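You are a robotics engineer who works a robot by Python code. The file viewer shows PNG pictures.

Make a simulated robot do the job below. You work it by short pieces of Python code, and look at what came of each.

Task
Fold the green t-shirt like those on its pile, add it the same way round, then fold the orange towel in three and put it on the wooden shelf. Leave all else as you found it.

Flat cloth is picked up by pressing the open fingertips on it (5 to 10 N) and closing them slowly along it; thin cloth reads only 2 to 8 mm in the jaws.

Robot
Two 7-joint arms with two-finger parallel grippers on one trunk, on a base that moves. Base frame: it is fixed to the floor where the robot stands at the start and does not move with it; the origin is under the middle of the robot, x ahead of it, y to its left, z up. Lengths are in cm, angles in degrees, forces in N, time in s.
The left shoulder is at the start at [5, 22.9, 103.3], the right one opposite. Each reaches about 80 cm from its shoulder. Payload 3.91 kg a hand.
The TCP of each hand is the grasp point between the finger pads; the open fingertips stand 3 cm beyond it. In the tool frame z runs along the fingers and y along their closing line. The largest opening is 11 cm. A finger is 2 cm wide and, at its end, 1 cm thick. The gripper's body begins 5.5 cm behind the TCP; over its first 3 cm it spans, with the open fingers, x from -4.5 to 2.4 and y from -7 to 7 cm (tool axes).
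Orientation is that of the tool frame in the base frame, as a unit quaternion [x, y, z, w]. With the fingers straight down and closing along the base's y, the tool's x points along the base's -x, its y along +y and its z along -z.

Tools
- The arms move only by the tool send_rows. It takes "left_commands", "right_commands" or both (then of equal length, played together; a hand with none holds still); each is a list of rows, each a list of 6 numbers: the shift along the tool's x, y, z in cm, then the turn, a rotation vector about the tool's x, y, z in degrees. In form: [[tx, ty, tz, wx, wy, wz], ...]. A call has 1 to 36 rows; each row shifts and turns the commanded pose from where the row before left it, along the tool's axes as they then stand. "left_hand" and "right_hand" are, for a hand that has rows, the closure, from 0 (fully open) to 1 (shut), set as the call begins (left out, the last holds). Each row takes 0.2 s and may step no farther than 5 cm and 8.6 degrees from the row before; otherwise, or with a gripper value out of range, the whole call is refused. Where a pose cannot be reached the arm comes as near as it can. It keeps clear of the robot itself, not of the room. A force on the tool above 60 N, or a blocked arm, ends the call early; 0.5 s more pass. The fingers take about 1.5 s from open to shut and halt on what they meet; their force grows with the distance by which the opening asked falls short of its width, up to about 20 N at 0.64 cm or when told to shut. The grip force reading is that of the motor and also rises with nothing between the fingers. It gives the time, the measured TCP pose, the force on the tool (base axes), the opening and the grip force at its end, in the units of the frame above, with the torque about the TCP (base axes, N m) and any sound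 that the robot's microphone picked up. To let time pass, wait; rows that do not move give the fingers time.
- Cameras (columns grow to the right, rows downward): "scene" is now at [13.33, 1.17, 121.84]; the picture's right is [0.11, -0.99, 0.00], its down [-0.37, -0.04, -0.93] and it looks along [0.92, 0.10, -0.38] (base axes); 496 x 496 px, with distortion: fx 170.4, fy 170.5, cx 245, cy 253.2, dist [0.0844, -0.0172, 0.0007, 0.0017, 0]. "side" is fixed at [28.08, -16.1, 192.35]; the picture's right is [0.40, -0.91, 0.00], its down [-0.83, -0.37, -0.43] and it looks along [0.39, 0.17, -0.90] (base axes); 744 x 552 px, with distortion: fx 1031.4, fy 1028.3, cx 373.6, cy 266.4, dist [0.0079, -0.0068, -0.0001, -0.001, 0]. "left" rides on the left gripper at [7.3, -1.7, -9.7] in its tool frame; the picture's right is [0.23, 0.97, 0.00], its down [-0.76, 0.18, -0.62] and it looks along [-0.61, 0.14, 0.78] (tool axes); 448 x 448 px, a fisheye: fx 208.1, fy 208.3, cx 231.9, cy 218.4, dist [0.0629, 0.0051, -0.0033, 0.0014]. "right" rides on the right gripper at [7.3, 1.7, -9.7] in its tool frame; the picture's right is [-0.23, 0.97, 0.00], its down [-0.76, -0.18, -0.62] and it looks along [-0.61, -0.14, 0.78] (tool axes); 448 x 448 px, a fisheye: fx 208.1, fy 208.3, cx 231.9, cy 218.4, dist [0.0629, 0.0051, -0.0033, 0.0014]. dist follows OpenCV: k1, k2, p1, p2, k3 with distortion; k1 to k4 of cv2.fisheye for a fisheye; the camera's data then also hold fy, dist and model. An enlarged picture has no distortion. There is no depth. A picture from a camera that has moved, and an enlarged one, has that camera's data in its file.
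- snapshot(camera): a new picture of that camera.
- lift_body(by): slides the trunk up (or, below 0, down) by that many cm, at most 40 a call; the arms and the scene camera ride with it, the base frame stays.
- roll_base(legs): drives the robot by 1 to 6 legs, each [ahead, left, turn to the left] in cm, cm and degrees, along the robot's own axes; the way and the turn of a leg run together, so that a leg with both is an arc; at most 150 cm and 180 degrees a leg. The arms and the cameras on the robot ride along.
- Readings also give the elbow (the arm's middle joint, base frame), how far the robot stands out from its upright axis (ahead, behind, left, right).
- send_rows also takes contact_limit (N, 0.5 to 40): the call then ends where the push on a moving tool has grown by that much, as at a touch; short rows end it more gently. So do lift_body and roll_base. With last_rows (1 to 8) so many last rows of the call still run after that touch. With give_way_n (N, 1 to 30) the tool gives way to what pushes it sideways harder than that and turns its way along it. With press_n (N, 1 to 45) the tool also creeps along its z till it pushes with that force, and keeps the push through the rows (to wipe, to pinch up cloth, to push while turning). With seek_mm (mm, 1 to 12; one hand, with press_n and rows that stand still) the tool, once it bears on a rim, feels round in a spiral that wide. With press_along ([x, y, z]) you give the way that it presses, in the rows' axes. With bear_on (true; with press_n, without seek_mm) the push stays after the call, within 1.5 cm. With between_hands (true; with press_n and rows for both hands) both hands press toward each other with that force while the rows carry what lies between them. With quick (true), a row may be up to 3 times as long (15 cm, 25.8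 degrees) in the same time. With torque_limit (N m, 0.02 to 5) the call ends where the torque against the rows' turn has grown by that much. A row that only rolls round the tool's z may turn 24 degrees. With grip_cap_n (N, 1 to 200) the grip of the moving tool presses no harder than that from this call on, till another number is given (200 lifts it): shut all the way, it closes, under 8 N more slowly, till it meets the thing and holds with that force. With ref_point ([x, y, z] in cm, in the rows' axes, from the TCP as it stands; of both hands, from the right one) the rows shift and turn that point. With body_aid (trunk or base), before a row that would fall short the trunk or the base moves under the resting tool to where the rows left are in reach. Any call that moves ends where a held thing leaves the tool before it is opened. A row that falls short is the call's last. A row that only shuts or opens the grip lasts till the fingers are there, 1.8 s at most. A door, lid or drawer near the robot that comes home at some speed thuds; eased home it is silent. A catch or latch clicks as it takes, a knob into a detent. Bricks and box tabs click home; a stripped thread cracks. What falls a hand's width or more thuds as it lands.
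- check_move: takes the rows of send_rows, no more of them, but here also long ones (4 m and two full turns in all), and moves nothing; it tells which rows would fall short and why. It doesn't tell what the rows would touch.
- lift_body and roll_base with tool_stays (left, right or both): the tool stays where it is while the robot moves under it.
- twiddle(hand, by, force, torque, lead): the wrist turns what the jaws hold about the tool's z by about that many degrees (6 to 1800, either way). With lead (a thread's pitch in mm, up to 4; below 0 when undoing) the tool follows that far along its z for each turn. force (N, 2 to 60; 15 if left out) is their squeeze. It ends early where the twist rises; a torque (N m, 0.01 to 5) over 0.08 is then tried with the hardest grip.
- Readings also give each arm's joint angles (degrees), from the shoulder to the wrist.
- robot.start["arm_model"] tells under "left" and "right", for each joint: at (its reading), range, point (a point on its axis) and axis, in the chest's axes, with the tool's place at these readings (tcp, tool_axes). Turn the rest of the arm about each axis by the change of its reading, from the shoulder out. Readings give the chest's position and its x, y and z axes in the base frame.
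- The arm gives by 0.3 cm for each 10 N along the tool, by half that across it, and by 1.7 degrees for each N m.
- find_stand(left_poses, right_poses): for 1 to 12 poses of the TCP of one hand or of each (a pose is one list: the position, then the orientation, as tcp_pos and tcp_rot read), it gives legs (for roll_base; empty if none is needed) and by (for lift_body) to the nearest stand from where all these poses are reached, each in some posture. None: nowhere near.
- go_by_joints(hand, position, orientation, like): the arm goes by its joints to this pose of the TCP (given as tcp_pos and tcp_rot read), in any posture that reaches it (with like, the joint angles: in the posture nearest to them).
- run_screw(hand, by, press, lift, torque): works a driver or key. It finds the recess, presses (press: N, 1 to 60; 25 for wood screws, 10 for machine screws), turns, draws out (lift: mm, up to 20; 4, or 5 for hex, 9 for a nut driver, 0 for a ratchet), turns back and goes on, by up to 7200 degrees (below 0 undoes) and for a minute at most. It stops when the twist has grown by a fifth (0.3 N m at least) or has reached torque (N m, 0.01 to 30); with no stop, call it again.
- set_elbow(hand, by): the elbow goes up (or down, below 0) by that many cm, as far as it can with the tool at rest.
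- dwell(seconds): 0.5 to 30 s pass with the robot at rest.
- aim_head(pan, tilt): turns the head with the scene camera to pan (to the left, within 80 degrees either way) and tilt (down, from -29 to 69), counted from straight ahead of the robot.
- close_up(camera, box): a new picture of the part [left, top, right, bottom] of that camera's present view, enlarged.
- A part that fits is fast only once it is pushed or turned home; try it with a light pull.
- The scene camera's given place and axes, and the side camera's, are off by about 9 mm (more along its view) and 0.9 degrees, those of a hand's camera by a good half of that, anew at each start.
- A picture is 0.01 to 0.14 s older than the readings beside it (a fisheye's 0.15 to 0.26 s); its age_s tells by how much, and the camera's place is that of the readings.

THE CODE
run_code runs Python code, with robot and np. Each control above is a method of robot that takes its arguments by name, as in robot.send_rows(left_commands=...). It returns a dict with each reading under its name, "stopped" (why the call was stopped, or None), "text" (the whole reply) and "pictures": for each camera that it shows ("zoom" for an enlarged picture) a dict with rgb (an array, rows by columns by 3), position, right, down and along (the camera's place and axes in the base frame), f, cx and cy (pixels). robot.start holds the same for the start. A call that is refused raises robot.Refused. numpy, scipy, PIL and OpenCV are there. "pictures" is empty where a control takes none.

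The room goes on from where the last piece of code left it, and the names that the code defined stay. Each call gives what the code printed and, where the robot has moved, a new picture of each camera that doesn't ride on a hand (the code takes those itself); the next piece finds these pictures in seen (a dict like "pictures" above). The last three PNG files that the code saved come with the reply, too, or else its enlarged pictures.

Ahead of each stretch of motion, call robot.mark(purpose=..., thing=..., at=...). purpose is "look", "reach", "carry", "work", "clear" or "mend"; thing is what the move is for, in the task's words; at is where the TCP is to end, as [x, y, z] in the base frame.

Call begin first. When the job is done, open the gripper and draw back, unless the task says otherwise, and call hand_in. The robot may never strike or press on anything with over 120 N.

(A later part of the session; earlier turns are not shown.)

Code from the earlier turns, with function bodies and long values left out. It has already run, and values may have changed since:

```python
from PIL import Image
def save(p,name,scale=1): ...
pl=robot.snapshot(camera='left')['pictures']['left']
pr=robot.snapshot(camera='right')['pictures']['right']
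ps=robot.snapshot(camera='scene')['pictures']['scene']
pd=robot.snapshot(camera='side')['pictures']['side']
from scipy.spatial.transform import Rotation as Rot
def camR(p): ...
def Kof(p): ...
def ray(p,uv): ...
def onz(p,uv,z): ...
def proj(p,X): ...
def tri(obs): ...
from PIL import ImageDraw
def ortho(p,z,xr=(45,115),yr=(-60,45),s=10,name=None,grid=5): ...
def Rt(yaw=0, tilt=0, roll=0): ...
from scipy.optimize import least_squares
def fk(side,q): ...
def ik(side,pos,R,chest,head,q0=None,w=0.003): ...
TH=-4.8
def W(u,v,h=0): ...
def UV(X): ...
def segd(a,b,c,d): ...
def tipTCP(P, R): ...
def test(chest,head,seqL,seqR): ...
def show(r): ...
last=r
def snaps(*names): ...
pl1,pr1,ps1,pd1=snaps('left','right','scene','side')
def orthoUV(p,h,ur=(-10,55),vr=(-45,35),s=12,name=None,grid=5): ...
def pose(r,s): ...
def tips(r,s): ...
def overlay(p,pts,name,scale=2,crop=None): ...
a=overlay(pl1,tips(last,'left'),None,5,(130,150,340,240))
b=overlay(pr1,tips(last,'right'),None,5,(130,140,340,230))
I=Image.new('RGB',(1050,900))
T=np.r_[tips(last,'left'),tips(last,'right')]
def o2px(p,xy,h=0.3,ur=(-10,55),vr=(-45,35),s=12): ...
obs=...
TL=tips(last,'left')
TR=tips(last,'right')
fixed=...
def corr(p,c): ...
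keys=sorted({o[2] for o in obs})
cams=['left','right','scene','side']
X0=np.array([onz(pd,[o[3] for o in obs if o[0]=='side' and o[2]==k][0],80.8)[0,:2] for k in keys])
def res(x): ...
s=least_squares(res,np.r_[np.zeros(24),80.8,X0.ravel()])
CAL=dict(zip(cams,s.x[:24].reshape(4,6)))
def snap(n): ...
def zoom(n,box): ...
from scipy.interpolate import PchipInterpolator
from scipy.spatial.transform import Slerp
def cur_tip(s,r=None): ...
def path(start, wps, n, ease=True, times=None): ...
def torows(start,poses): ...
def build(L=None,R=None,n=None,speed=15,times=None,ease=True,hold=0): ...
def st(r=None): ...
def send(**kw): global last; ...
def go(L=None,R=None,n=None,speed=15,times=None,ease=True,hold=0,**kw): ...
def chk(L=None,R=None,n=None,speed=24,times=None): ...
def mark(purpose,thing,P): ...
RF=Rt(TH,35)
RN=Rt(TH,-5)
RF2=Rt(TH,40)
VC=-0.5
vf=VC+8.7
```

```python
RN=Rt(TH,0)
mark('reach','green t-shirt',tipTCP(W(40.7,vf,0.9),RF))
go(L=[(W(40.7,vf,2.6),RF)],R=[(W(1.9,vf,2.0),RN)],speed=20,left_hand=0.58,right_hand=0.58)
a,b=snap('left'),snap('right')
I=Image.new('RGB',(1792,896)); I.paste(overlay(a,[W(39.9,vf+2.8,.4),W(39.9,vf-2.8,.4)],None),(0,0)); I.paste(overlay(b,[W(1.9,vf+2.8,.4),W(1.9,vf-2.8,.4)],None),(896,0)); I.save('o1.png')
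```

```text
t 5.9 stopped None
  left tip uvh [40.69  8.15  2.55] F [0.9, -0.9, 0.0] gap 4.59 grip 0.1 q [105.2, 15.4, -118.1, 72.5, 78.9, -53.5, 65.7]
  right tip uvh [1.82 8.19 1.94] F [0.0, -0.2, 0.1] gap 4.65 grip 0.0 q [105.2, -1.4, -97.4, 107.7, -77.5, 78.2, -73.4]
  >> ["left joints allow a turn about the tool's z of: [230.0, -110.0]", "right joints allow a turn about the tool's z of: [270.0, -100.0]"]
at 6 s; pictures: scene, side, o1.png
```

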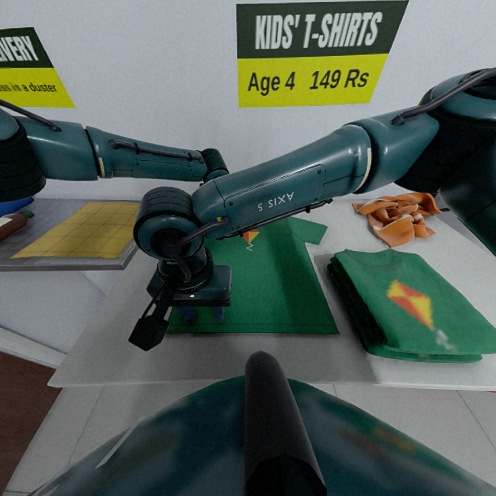

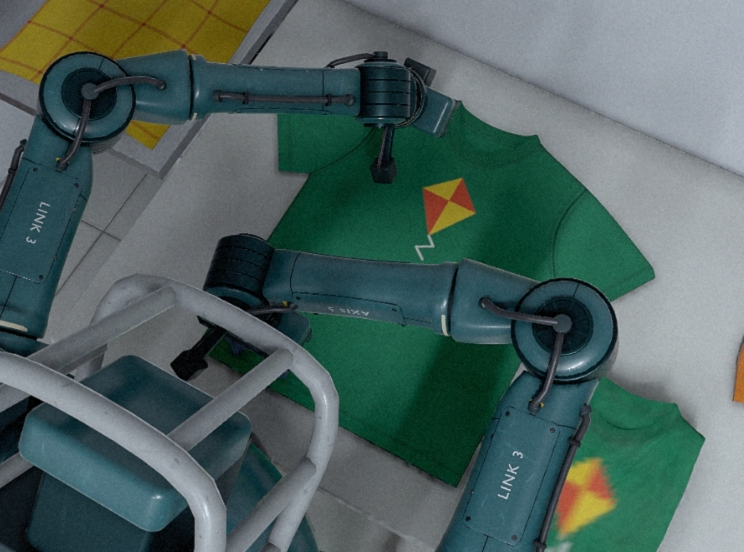

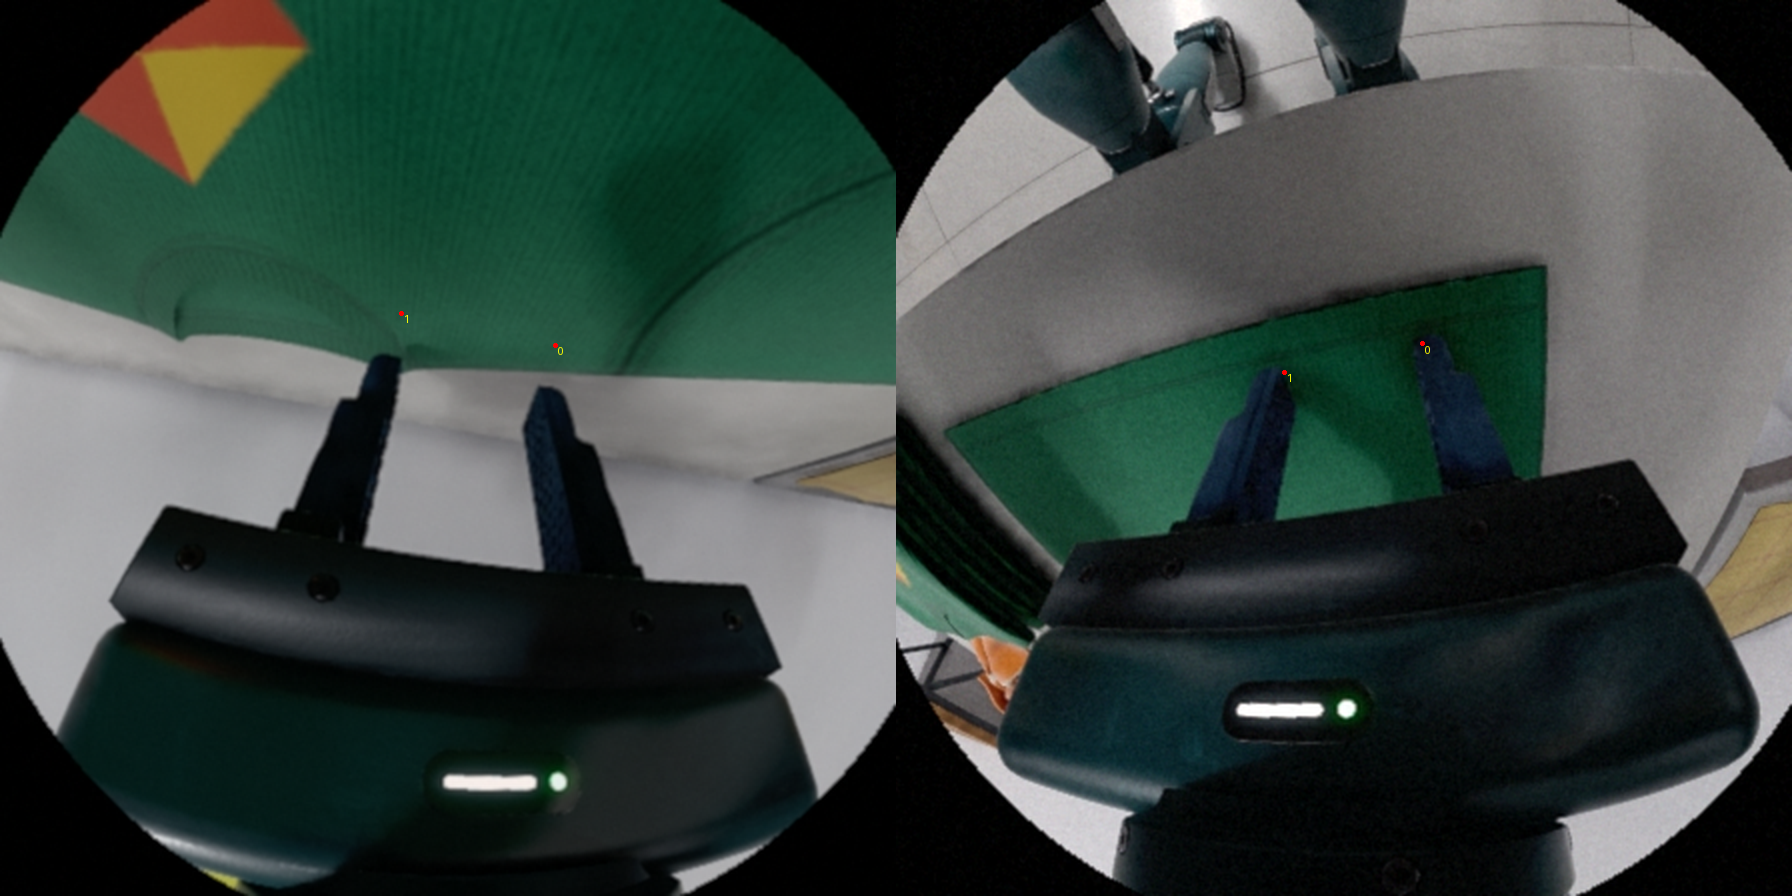

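```python
go(L=[(W(40.5,vf,0.9),RF)],R=[(W(1.9,vf,0.35),RN)],n=4,contact_limit=5)
Z6=[0.]*6
send(left_commands=[Z6]*3,right_commands=[Z6]*3,press_n=7)
```

```text
t 7.6 stopped stopped in row 4 (right hand): the force on the tool changed by as much as was asked; the commanded pose now lies on the row's line, as far along as the tool got
  left tip uvh [40.5   8.18  1.23] F [0.8, -1.1, 1.1] gap 4.59 grip 0.1 q [104.0, 15.5, -118.5, 73.1, 77.2, -52.7, 67.1]
  right tip uvh [1.95 8.2  0.62] F [0.3, -0.3, 2.0] gap 4.65 grip 0.1 q [104.2, -1.8, -99.0, 108.0, -79.5, 77.0, -72.3]
  >> ["left joints allow a turn about the tool's z of: [240.0, -110.0]", "right joints allow a turn about the tool's z of: [270.0, -100.0]", "stopped in row 4 (right hand): the force on the tool changed by as much as was asked; the commanded pose now lies on the row's line, as far along as the tool got"]
t 8.4 stopped None
  left tip uvh [40.68  8.16  1.18] F [-1.4, -0.2, 5.9] gap 4.59 grip 0.0 q [103.6, 15.3, -118.4, 72.4, 77.1, -52.5, 66.8]
  right tip uvh [1.92 8.19 0.56] F [1.0, -0.7, 7.1] gap 4.65 grip 0.1 q [104.1, -1.8, -99.2, 108.0, -79.7, 76.9, -72.2]
  >> ["left joints allow a turn about the tool's z of: [240.0, -110.0]", "right joints allow a turn about the tool's z of: [270.0, -100.0]"]
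at 8 s; pictures: scene, side
```

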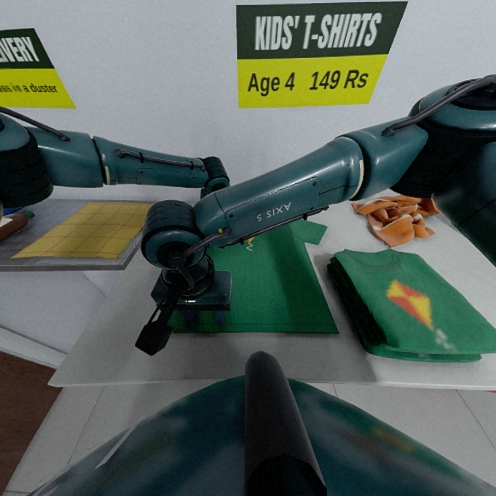

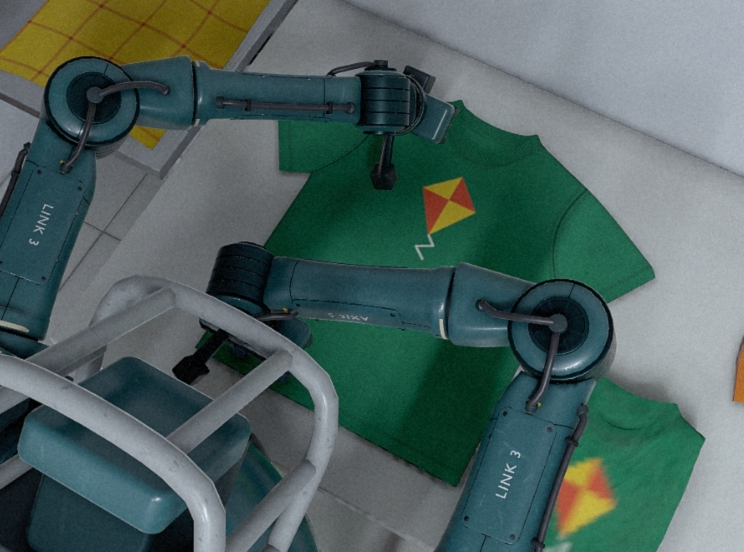

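```python
def hands(name='o1.png',scale=2):
    a,b=snap('left'),snap('right')
    I=Image.new('RGB',(896*scale,448*scale)); I.paste(overlay(a,np.zeros((0,3)),None,scale),(0,0)); I.paste(overlay(b,np.zeros((0,3)),None,scale),(448*scale,0)); I.save(name); return a,b
send(left_commands=[Z6]*8,right_commands=[Z6]*8,press_n=7,left_hand=1,right_hand=1,grip_cap_n=7)
a,b=hands()
```

```text
t 13.4 stopped None
  left tip uvh [40.81  8.13  1.17] F [-0.4, -0.1, 8.3] gap 0.45 grip 8.3 q [103.3, 15.4, -118.1, 72.2, 76.7, -52.4, 66.6]
  right tip uvh [1.91 8.23 0.56] F [1.2, -0.6, 7.1] gap 0.39 grip 8.3 q [104.0, -1.9, -99.1, 107.8, -79.5, 77.0, -72.4]
  >> ["left joints allow a turn about the tool's z of: [240.0, -110.0]", "right joints allow a turn about the tool's z of: [270.0, -100.0]"]
at 13 s; pictures: scene, side, o1.png
```

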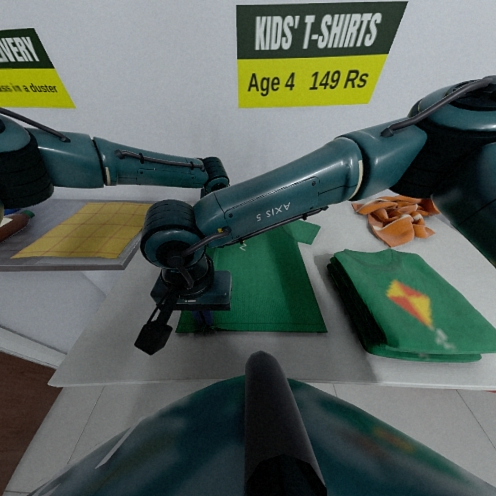

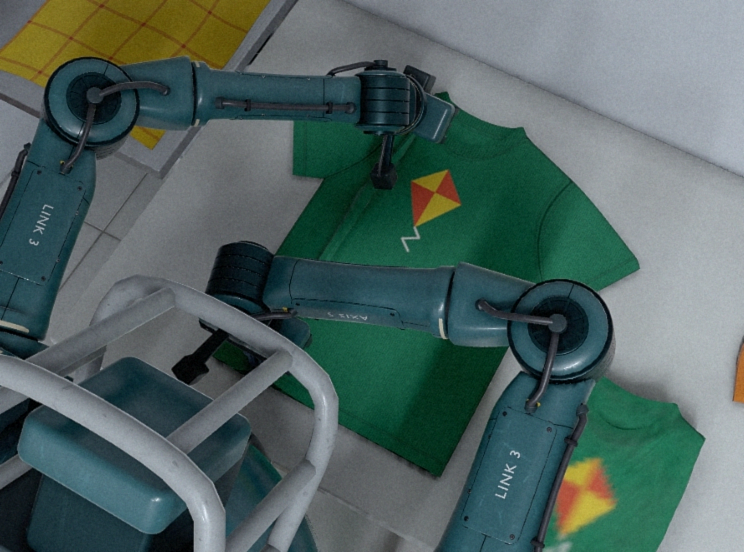

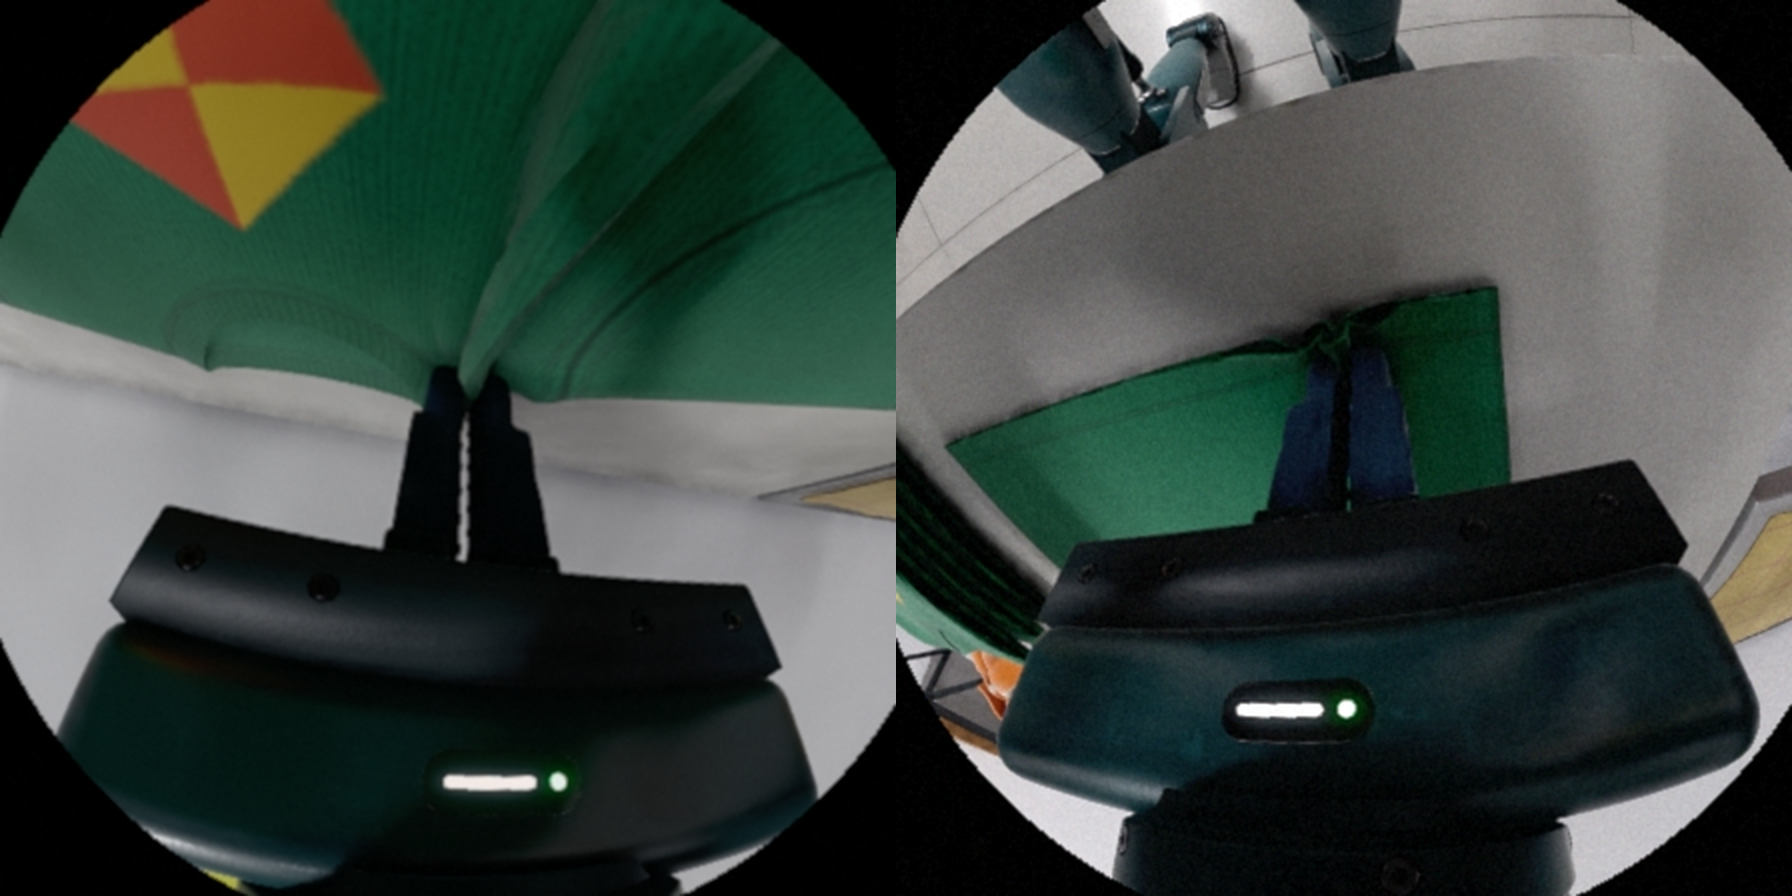

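```python
save(zoom('right',[180,130,260,210]),'z1.png',2)
```

```text
at 13 s; pictures: z1.png
```

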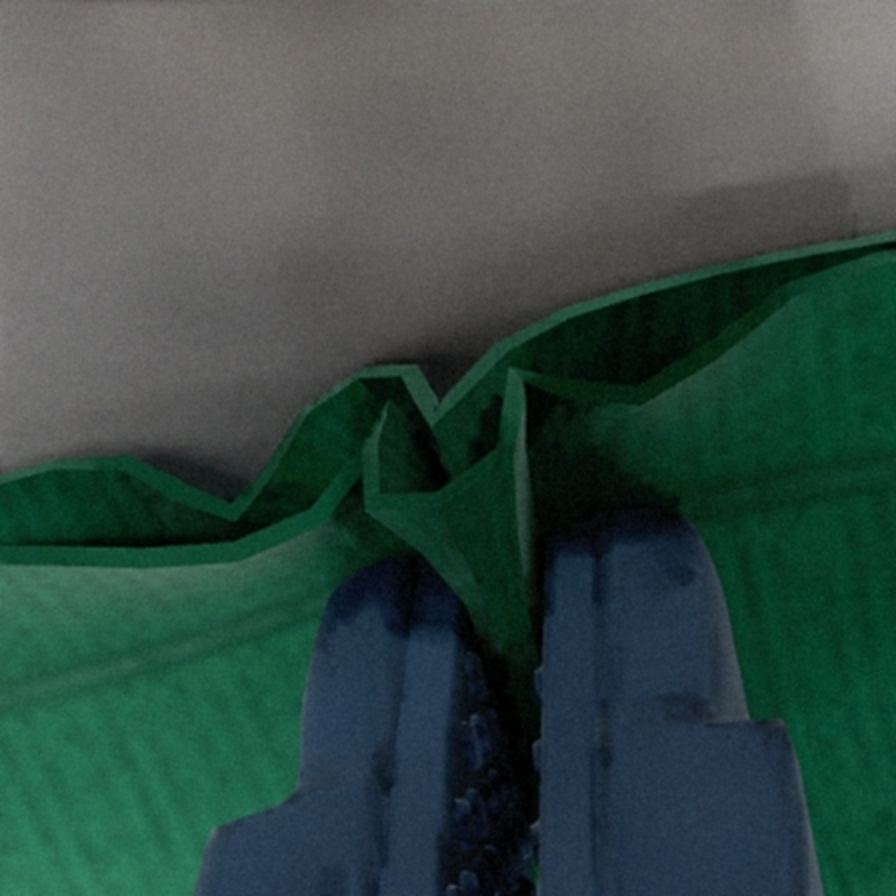

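```python
mark('work','green t-shirt',tipTCP(W(41,-6,19),RF2))
go(L=[(W(40.9,vf-3.5,6.4),RF)],R=[(W(1.7,vf-3.5,5.8),RN)],speed=9,left_hand=1,right_hand=1,grip_cap_n=200)
a,b=hands()
save(zoom('right',[160,90,300,230]),'z1.png',2)
save(zoom('scene',[150,260,290,360]),'z2.png',2)
```

```text
t 14.9 stopped None
  left tip uvh [40.95  4.83  5.85] F [-0.4, -0.6, -0.4] gap 0.39 grip 19.9 q [105.9, 11.1, -113.6, 67.9, 81.2, -58.4, 63.1]
  right tip uvh [1.71 4.62 5.6 ] F [1.0, -0.2, 0.1] gap 0.34 grip 20.0 q [108.3, 5.9, -93.3, 113.7, -73.7, 81.7, -74.0]
  >> ["left joints allow a turn about the tool's z of: [230.0, -110.0]", "right joints allow a turn about the tool's z of: [280.0, -100.0]"]
at 15 s; pictures: scene, side, o1.png, z1.png, z2.png
```

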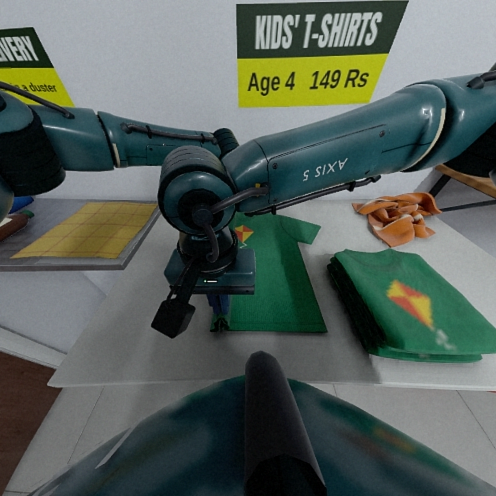

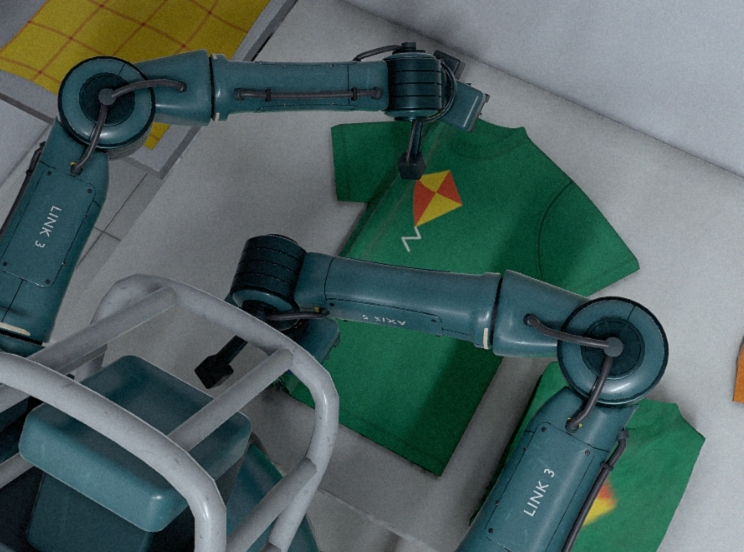

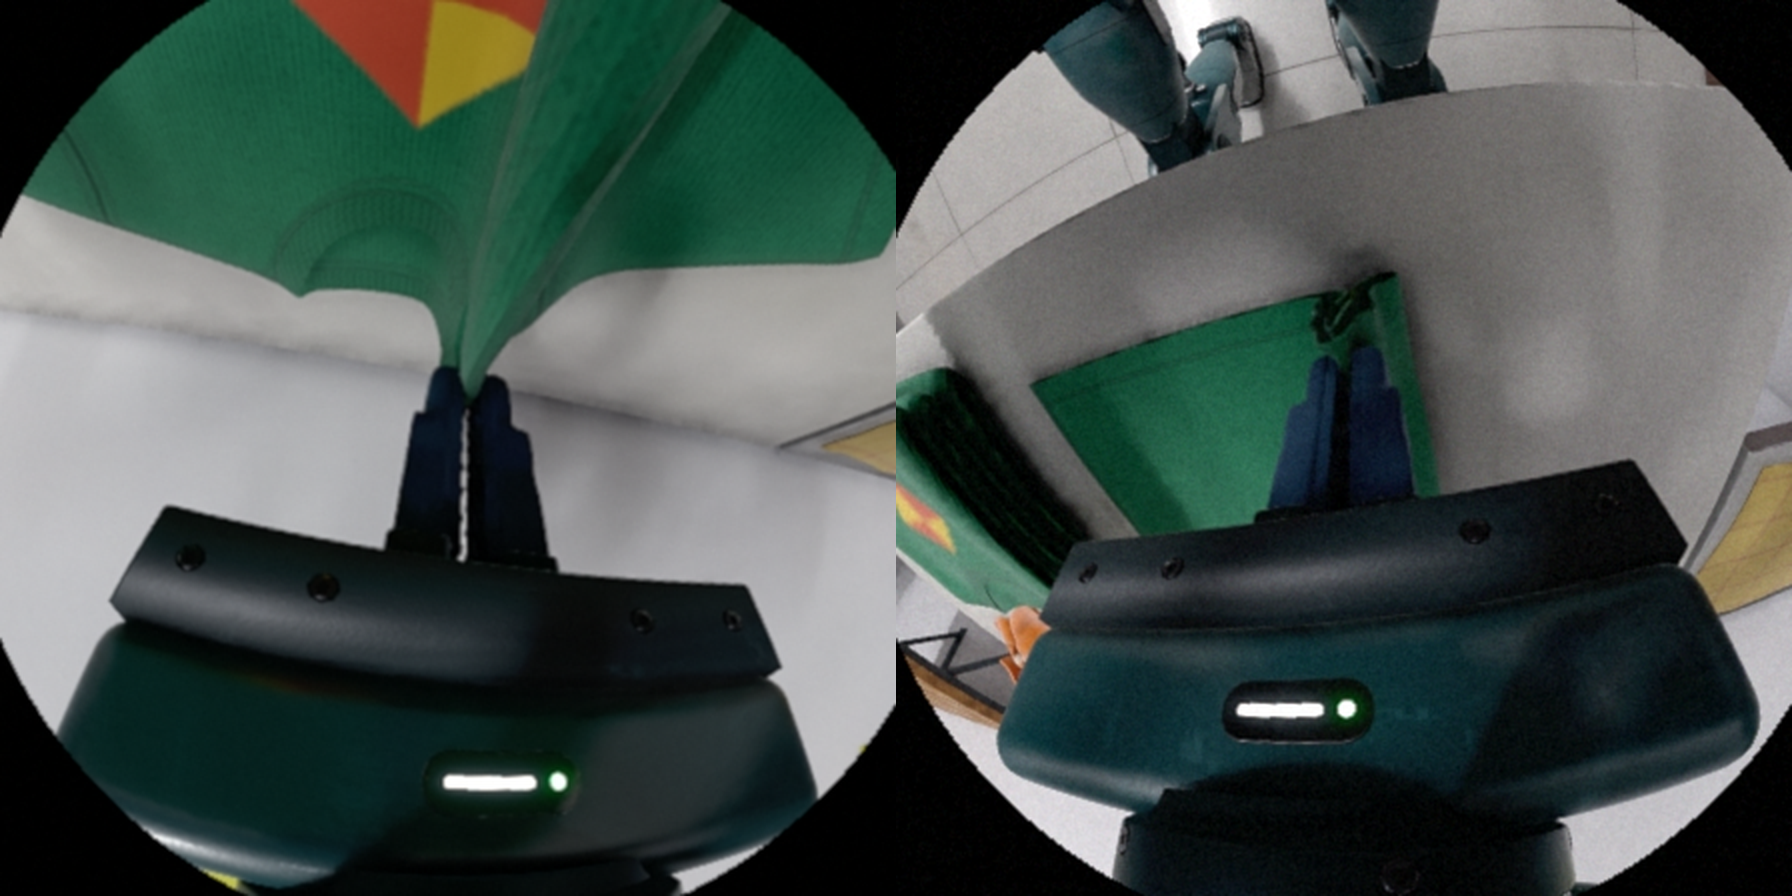

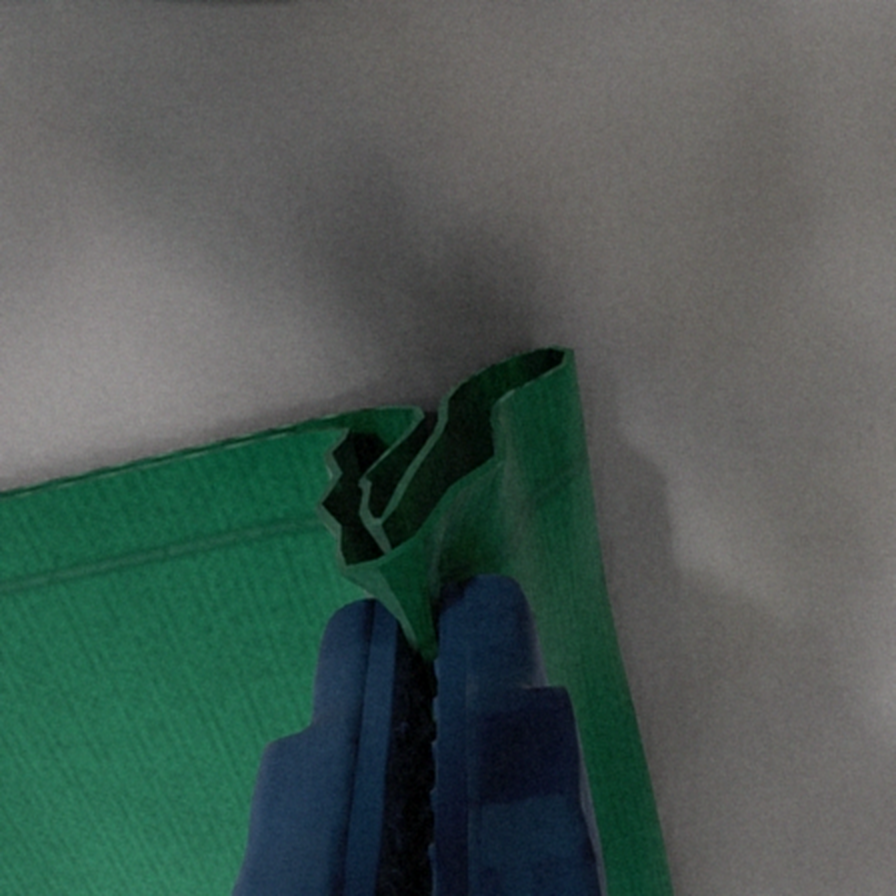

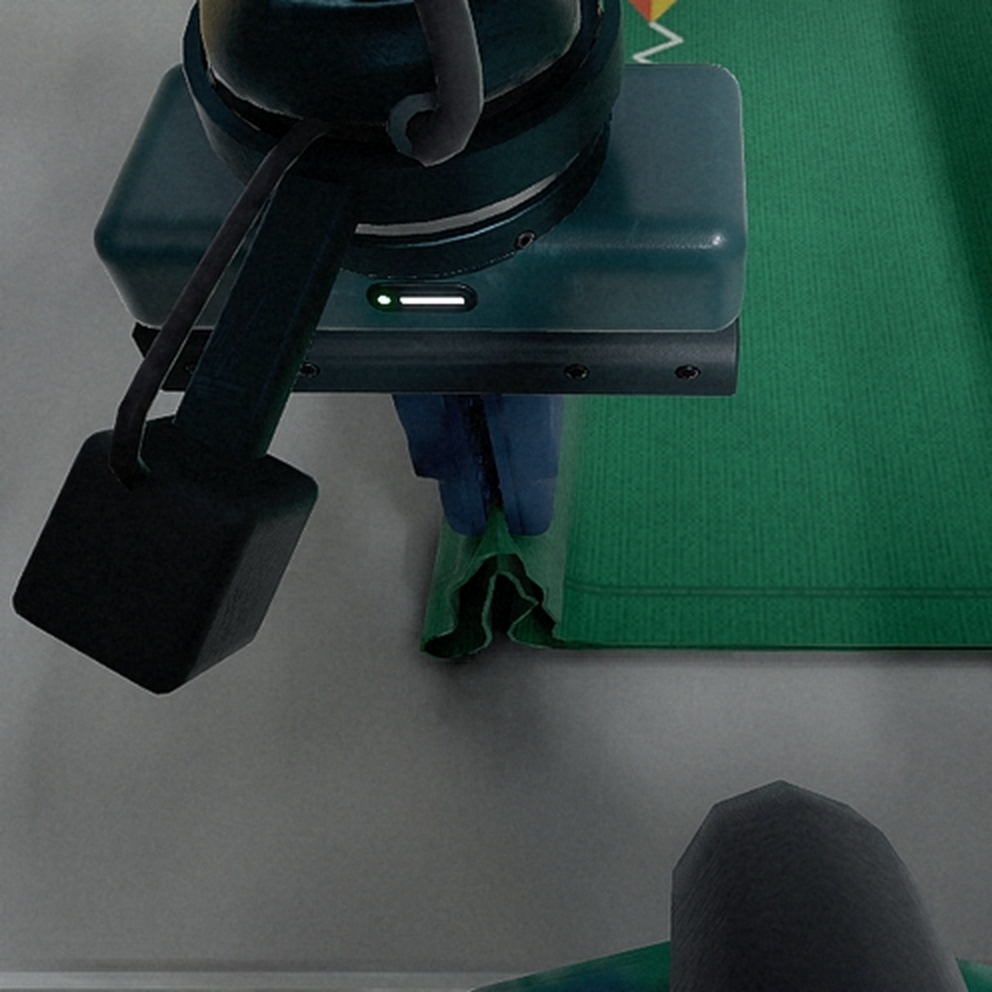

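```python
RF2=Rt(TH,38)
go(L=[(W(41.3,-6.8,18.6),RF2)],R=[(W(1.5,-6.8,17.8),RN)],speed=12)
a,b=hands()
save(zoom('scene',[170,160,370,360]),'z2.png',2)
```

```text
t 17.6 stopped None
  left tip uvh [41.29 -6.81 18.68] F [-1.4, -0.8, -0.7] gap 0.39 grip 20.0 q [111.5, -12.0, -104.6, 37.6, 88.7, -70.7, 52.1]
  right tip uvh [ 1.59 -6.84 17.72] F [1.9, -0.3, -0.3] gap 0.34 grip 19.7 q [118.1, 29.2, -79.9, 121.5, -56.7, 96.1, -83.5]
  >> ["left joints allow a turn about the tool's z of: [220.0, -120.0]", "right joints allow a turn about the tool's z of: [290.0, -100.0]"]
at 19 s; pictures: scene, side, o1.png, z2.png
```

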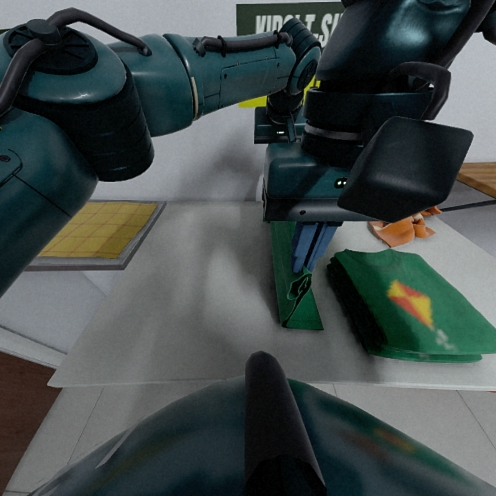

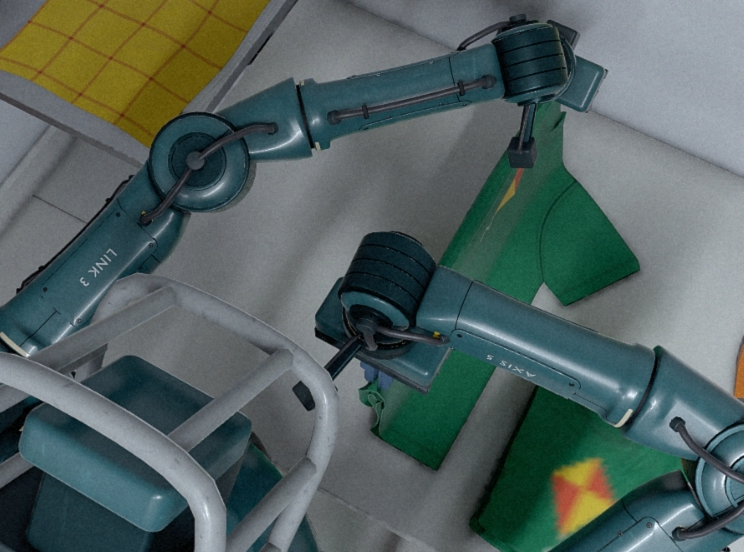

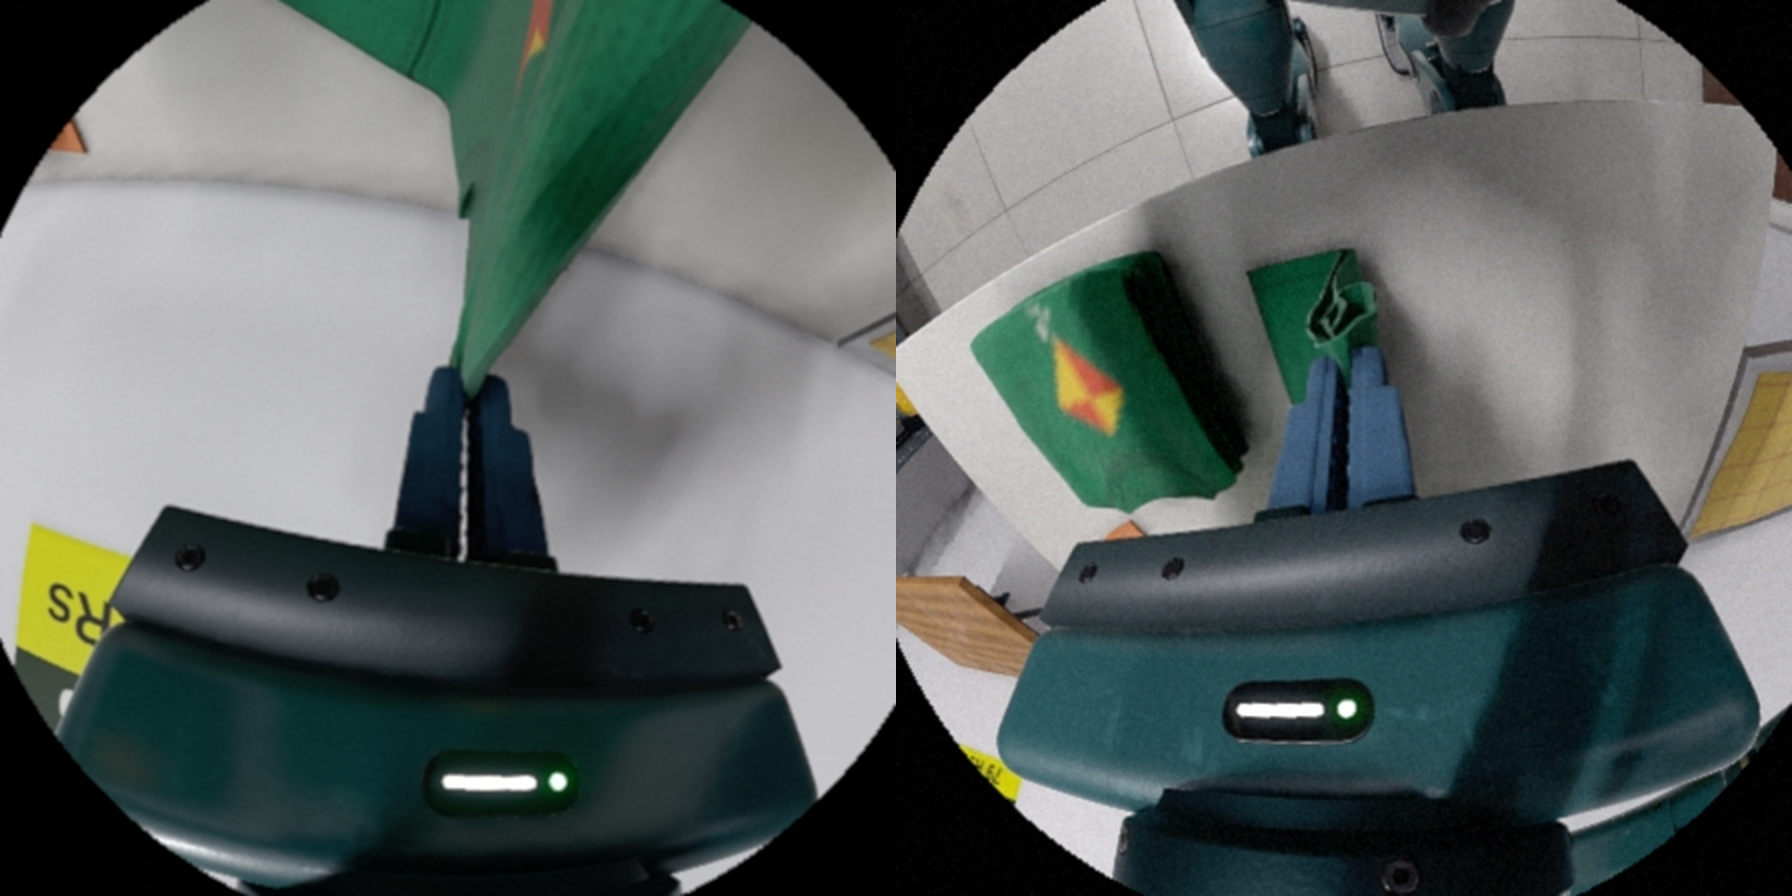

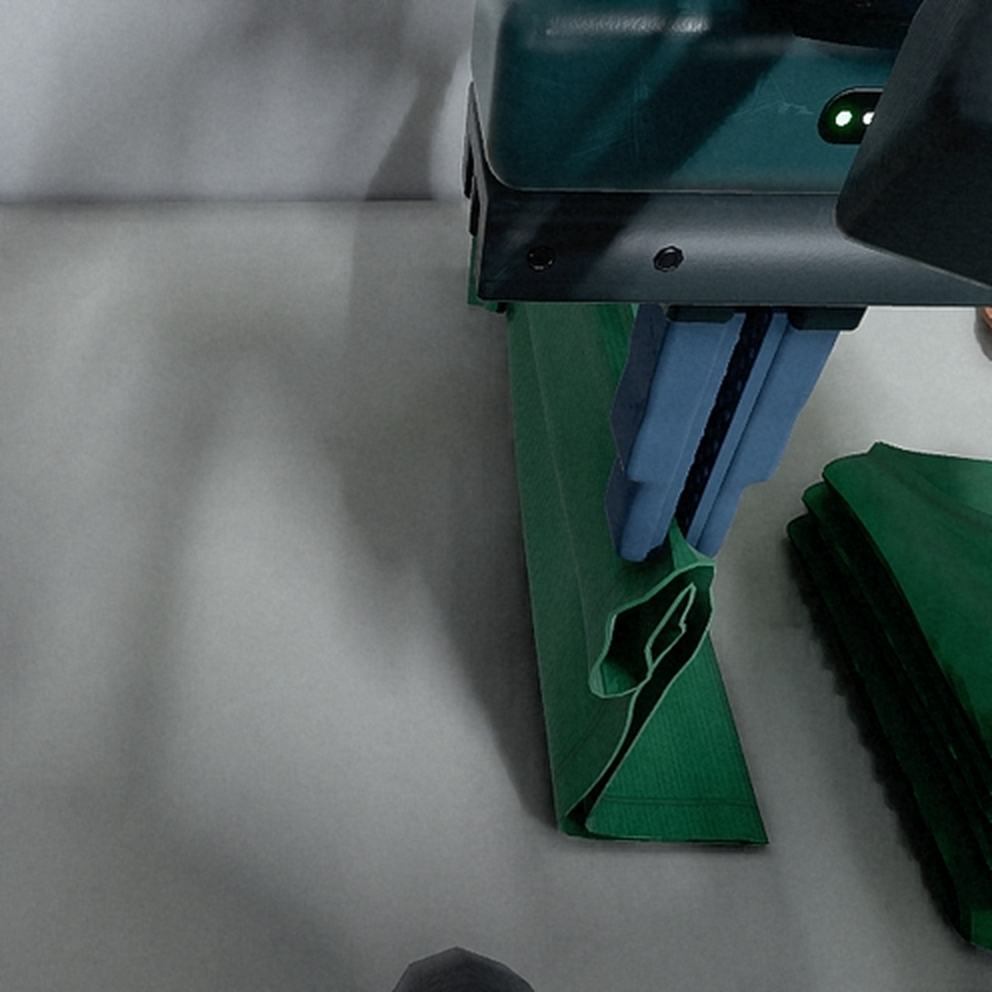

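```python
zz=zoom('scene',[245,195,295,245]); 
overlay(zz,[W(33.3,-6.8,0.4),W(33.3,-6.8,2),W(24.4,-6.8,0.4),W(24.4,-6.8,6),W(33.3,-4.8,0.4)],'z1.png',2)
z2=zoom('left',[150,0,400,130]); save(z2,'z2.png',2)
```

```text
at 19 s; pictures: z1.png, z2.png
```

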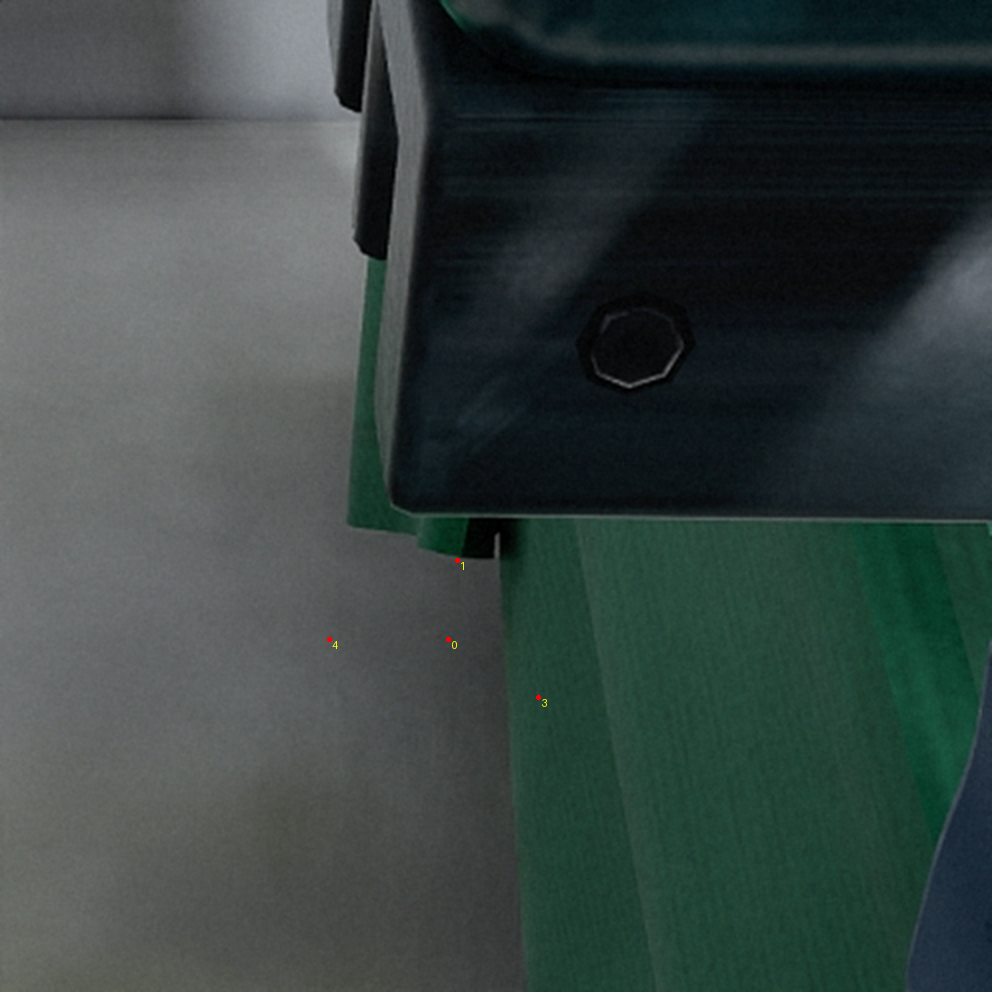

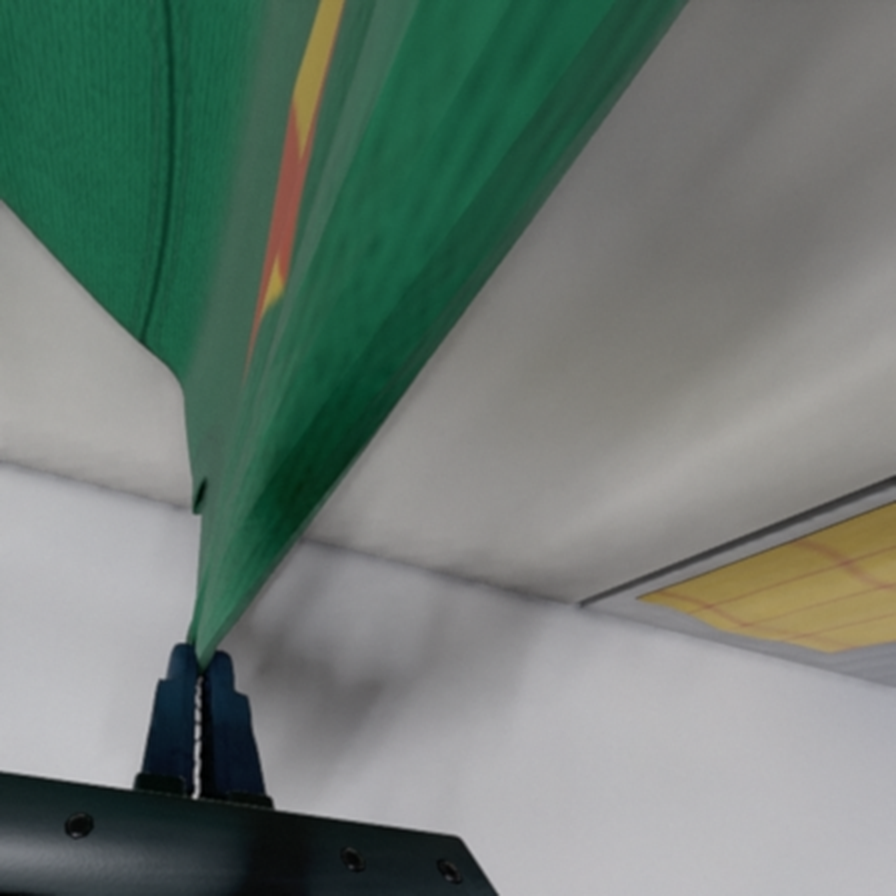

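```python
mark('work','green t-shirt',tipTCP(W(41,11,2.2),RF))
Lw=[(W(41.3,-2.8,16.2),RF2),(W(41.2,4.8,8.8),Rt(TH,35,-5)),(W(41.0,9.3,3.4),Rt(TH,35,-12)),(W(40.9,11,2.3),Rt(TH,35,-15))]
Rw=[(W(1.5,-2.8,15.5),RN),(W(1.5,4.8,8.1),Rt(TH,0,-5)),(W(1.6,9.3,2.7),Rt(TH,0,-12)),(W(1.7,11,1.6),Rt(TH,0,-15))]
b=build(Lw,Rw,speed=11); print(robot.check_move(**b)['text'])
send(**b)
a,b=hands()
save(zoom('scene',[130,230,330,360]),'z2.png',2)
```

```text
every row is in reach
t 21.7 stopped None
  left tip uvh [40.93 11.    2.25] F [-0.8, -1.0, -0.4] gap 0.39 grip 20.2 q [100.8, 27.8, -111.6, 77.2, 80.5, -43.8, 62.9]
  right tip uvh [ 1.52 10.91  1.57] F [1.1, -0.7, 0.5] gap 0.34 grip 19.7 q [106.9, -17.4, -100.3, 89.5, -69.5, 90.1, -77.4]
  >> ["left joints allow a turn about the tool's z of: [230.0, -110.0]", "right joints allow a turn about the tool's z of: [110.0, -90.0]"]
at 22 s; pictures: scene, side, o1.png, z2.png
```

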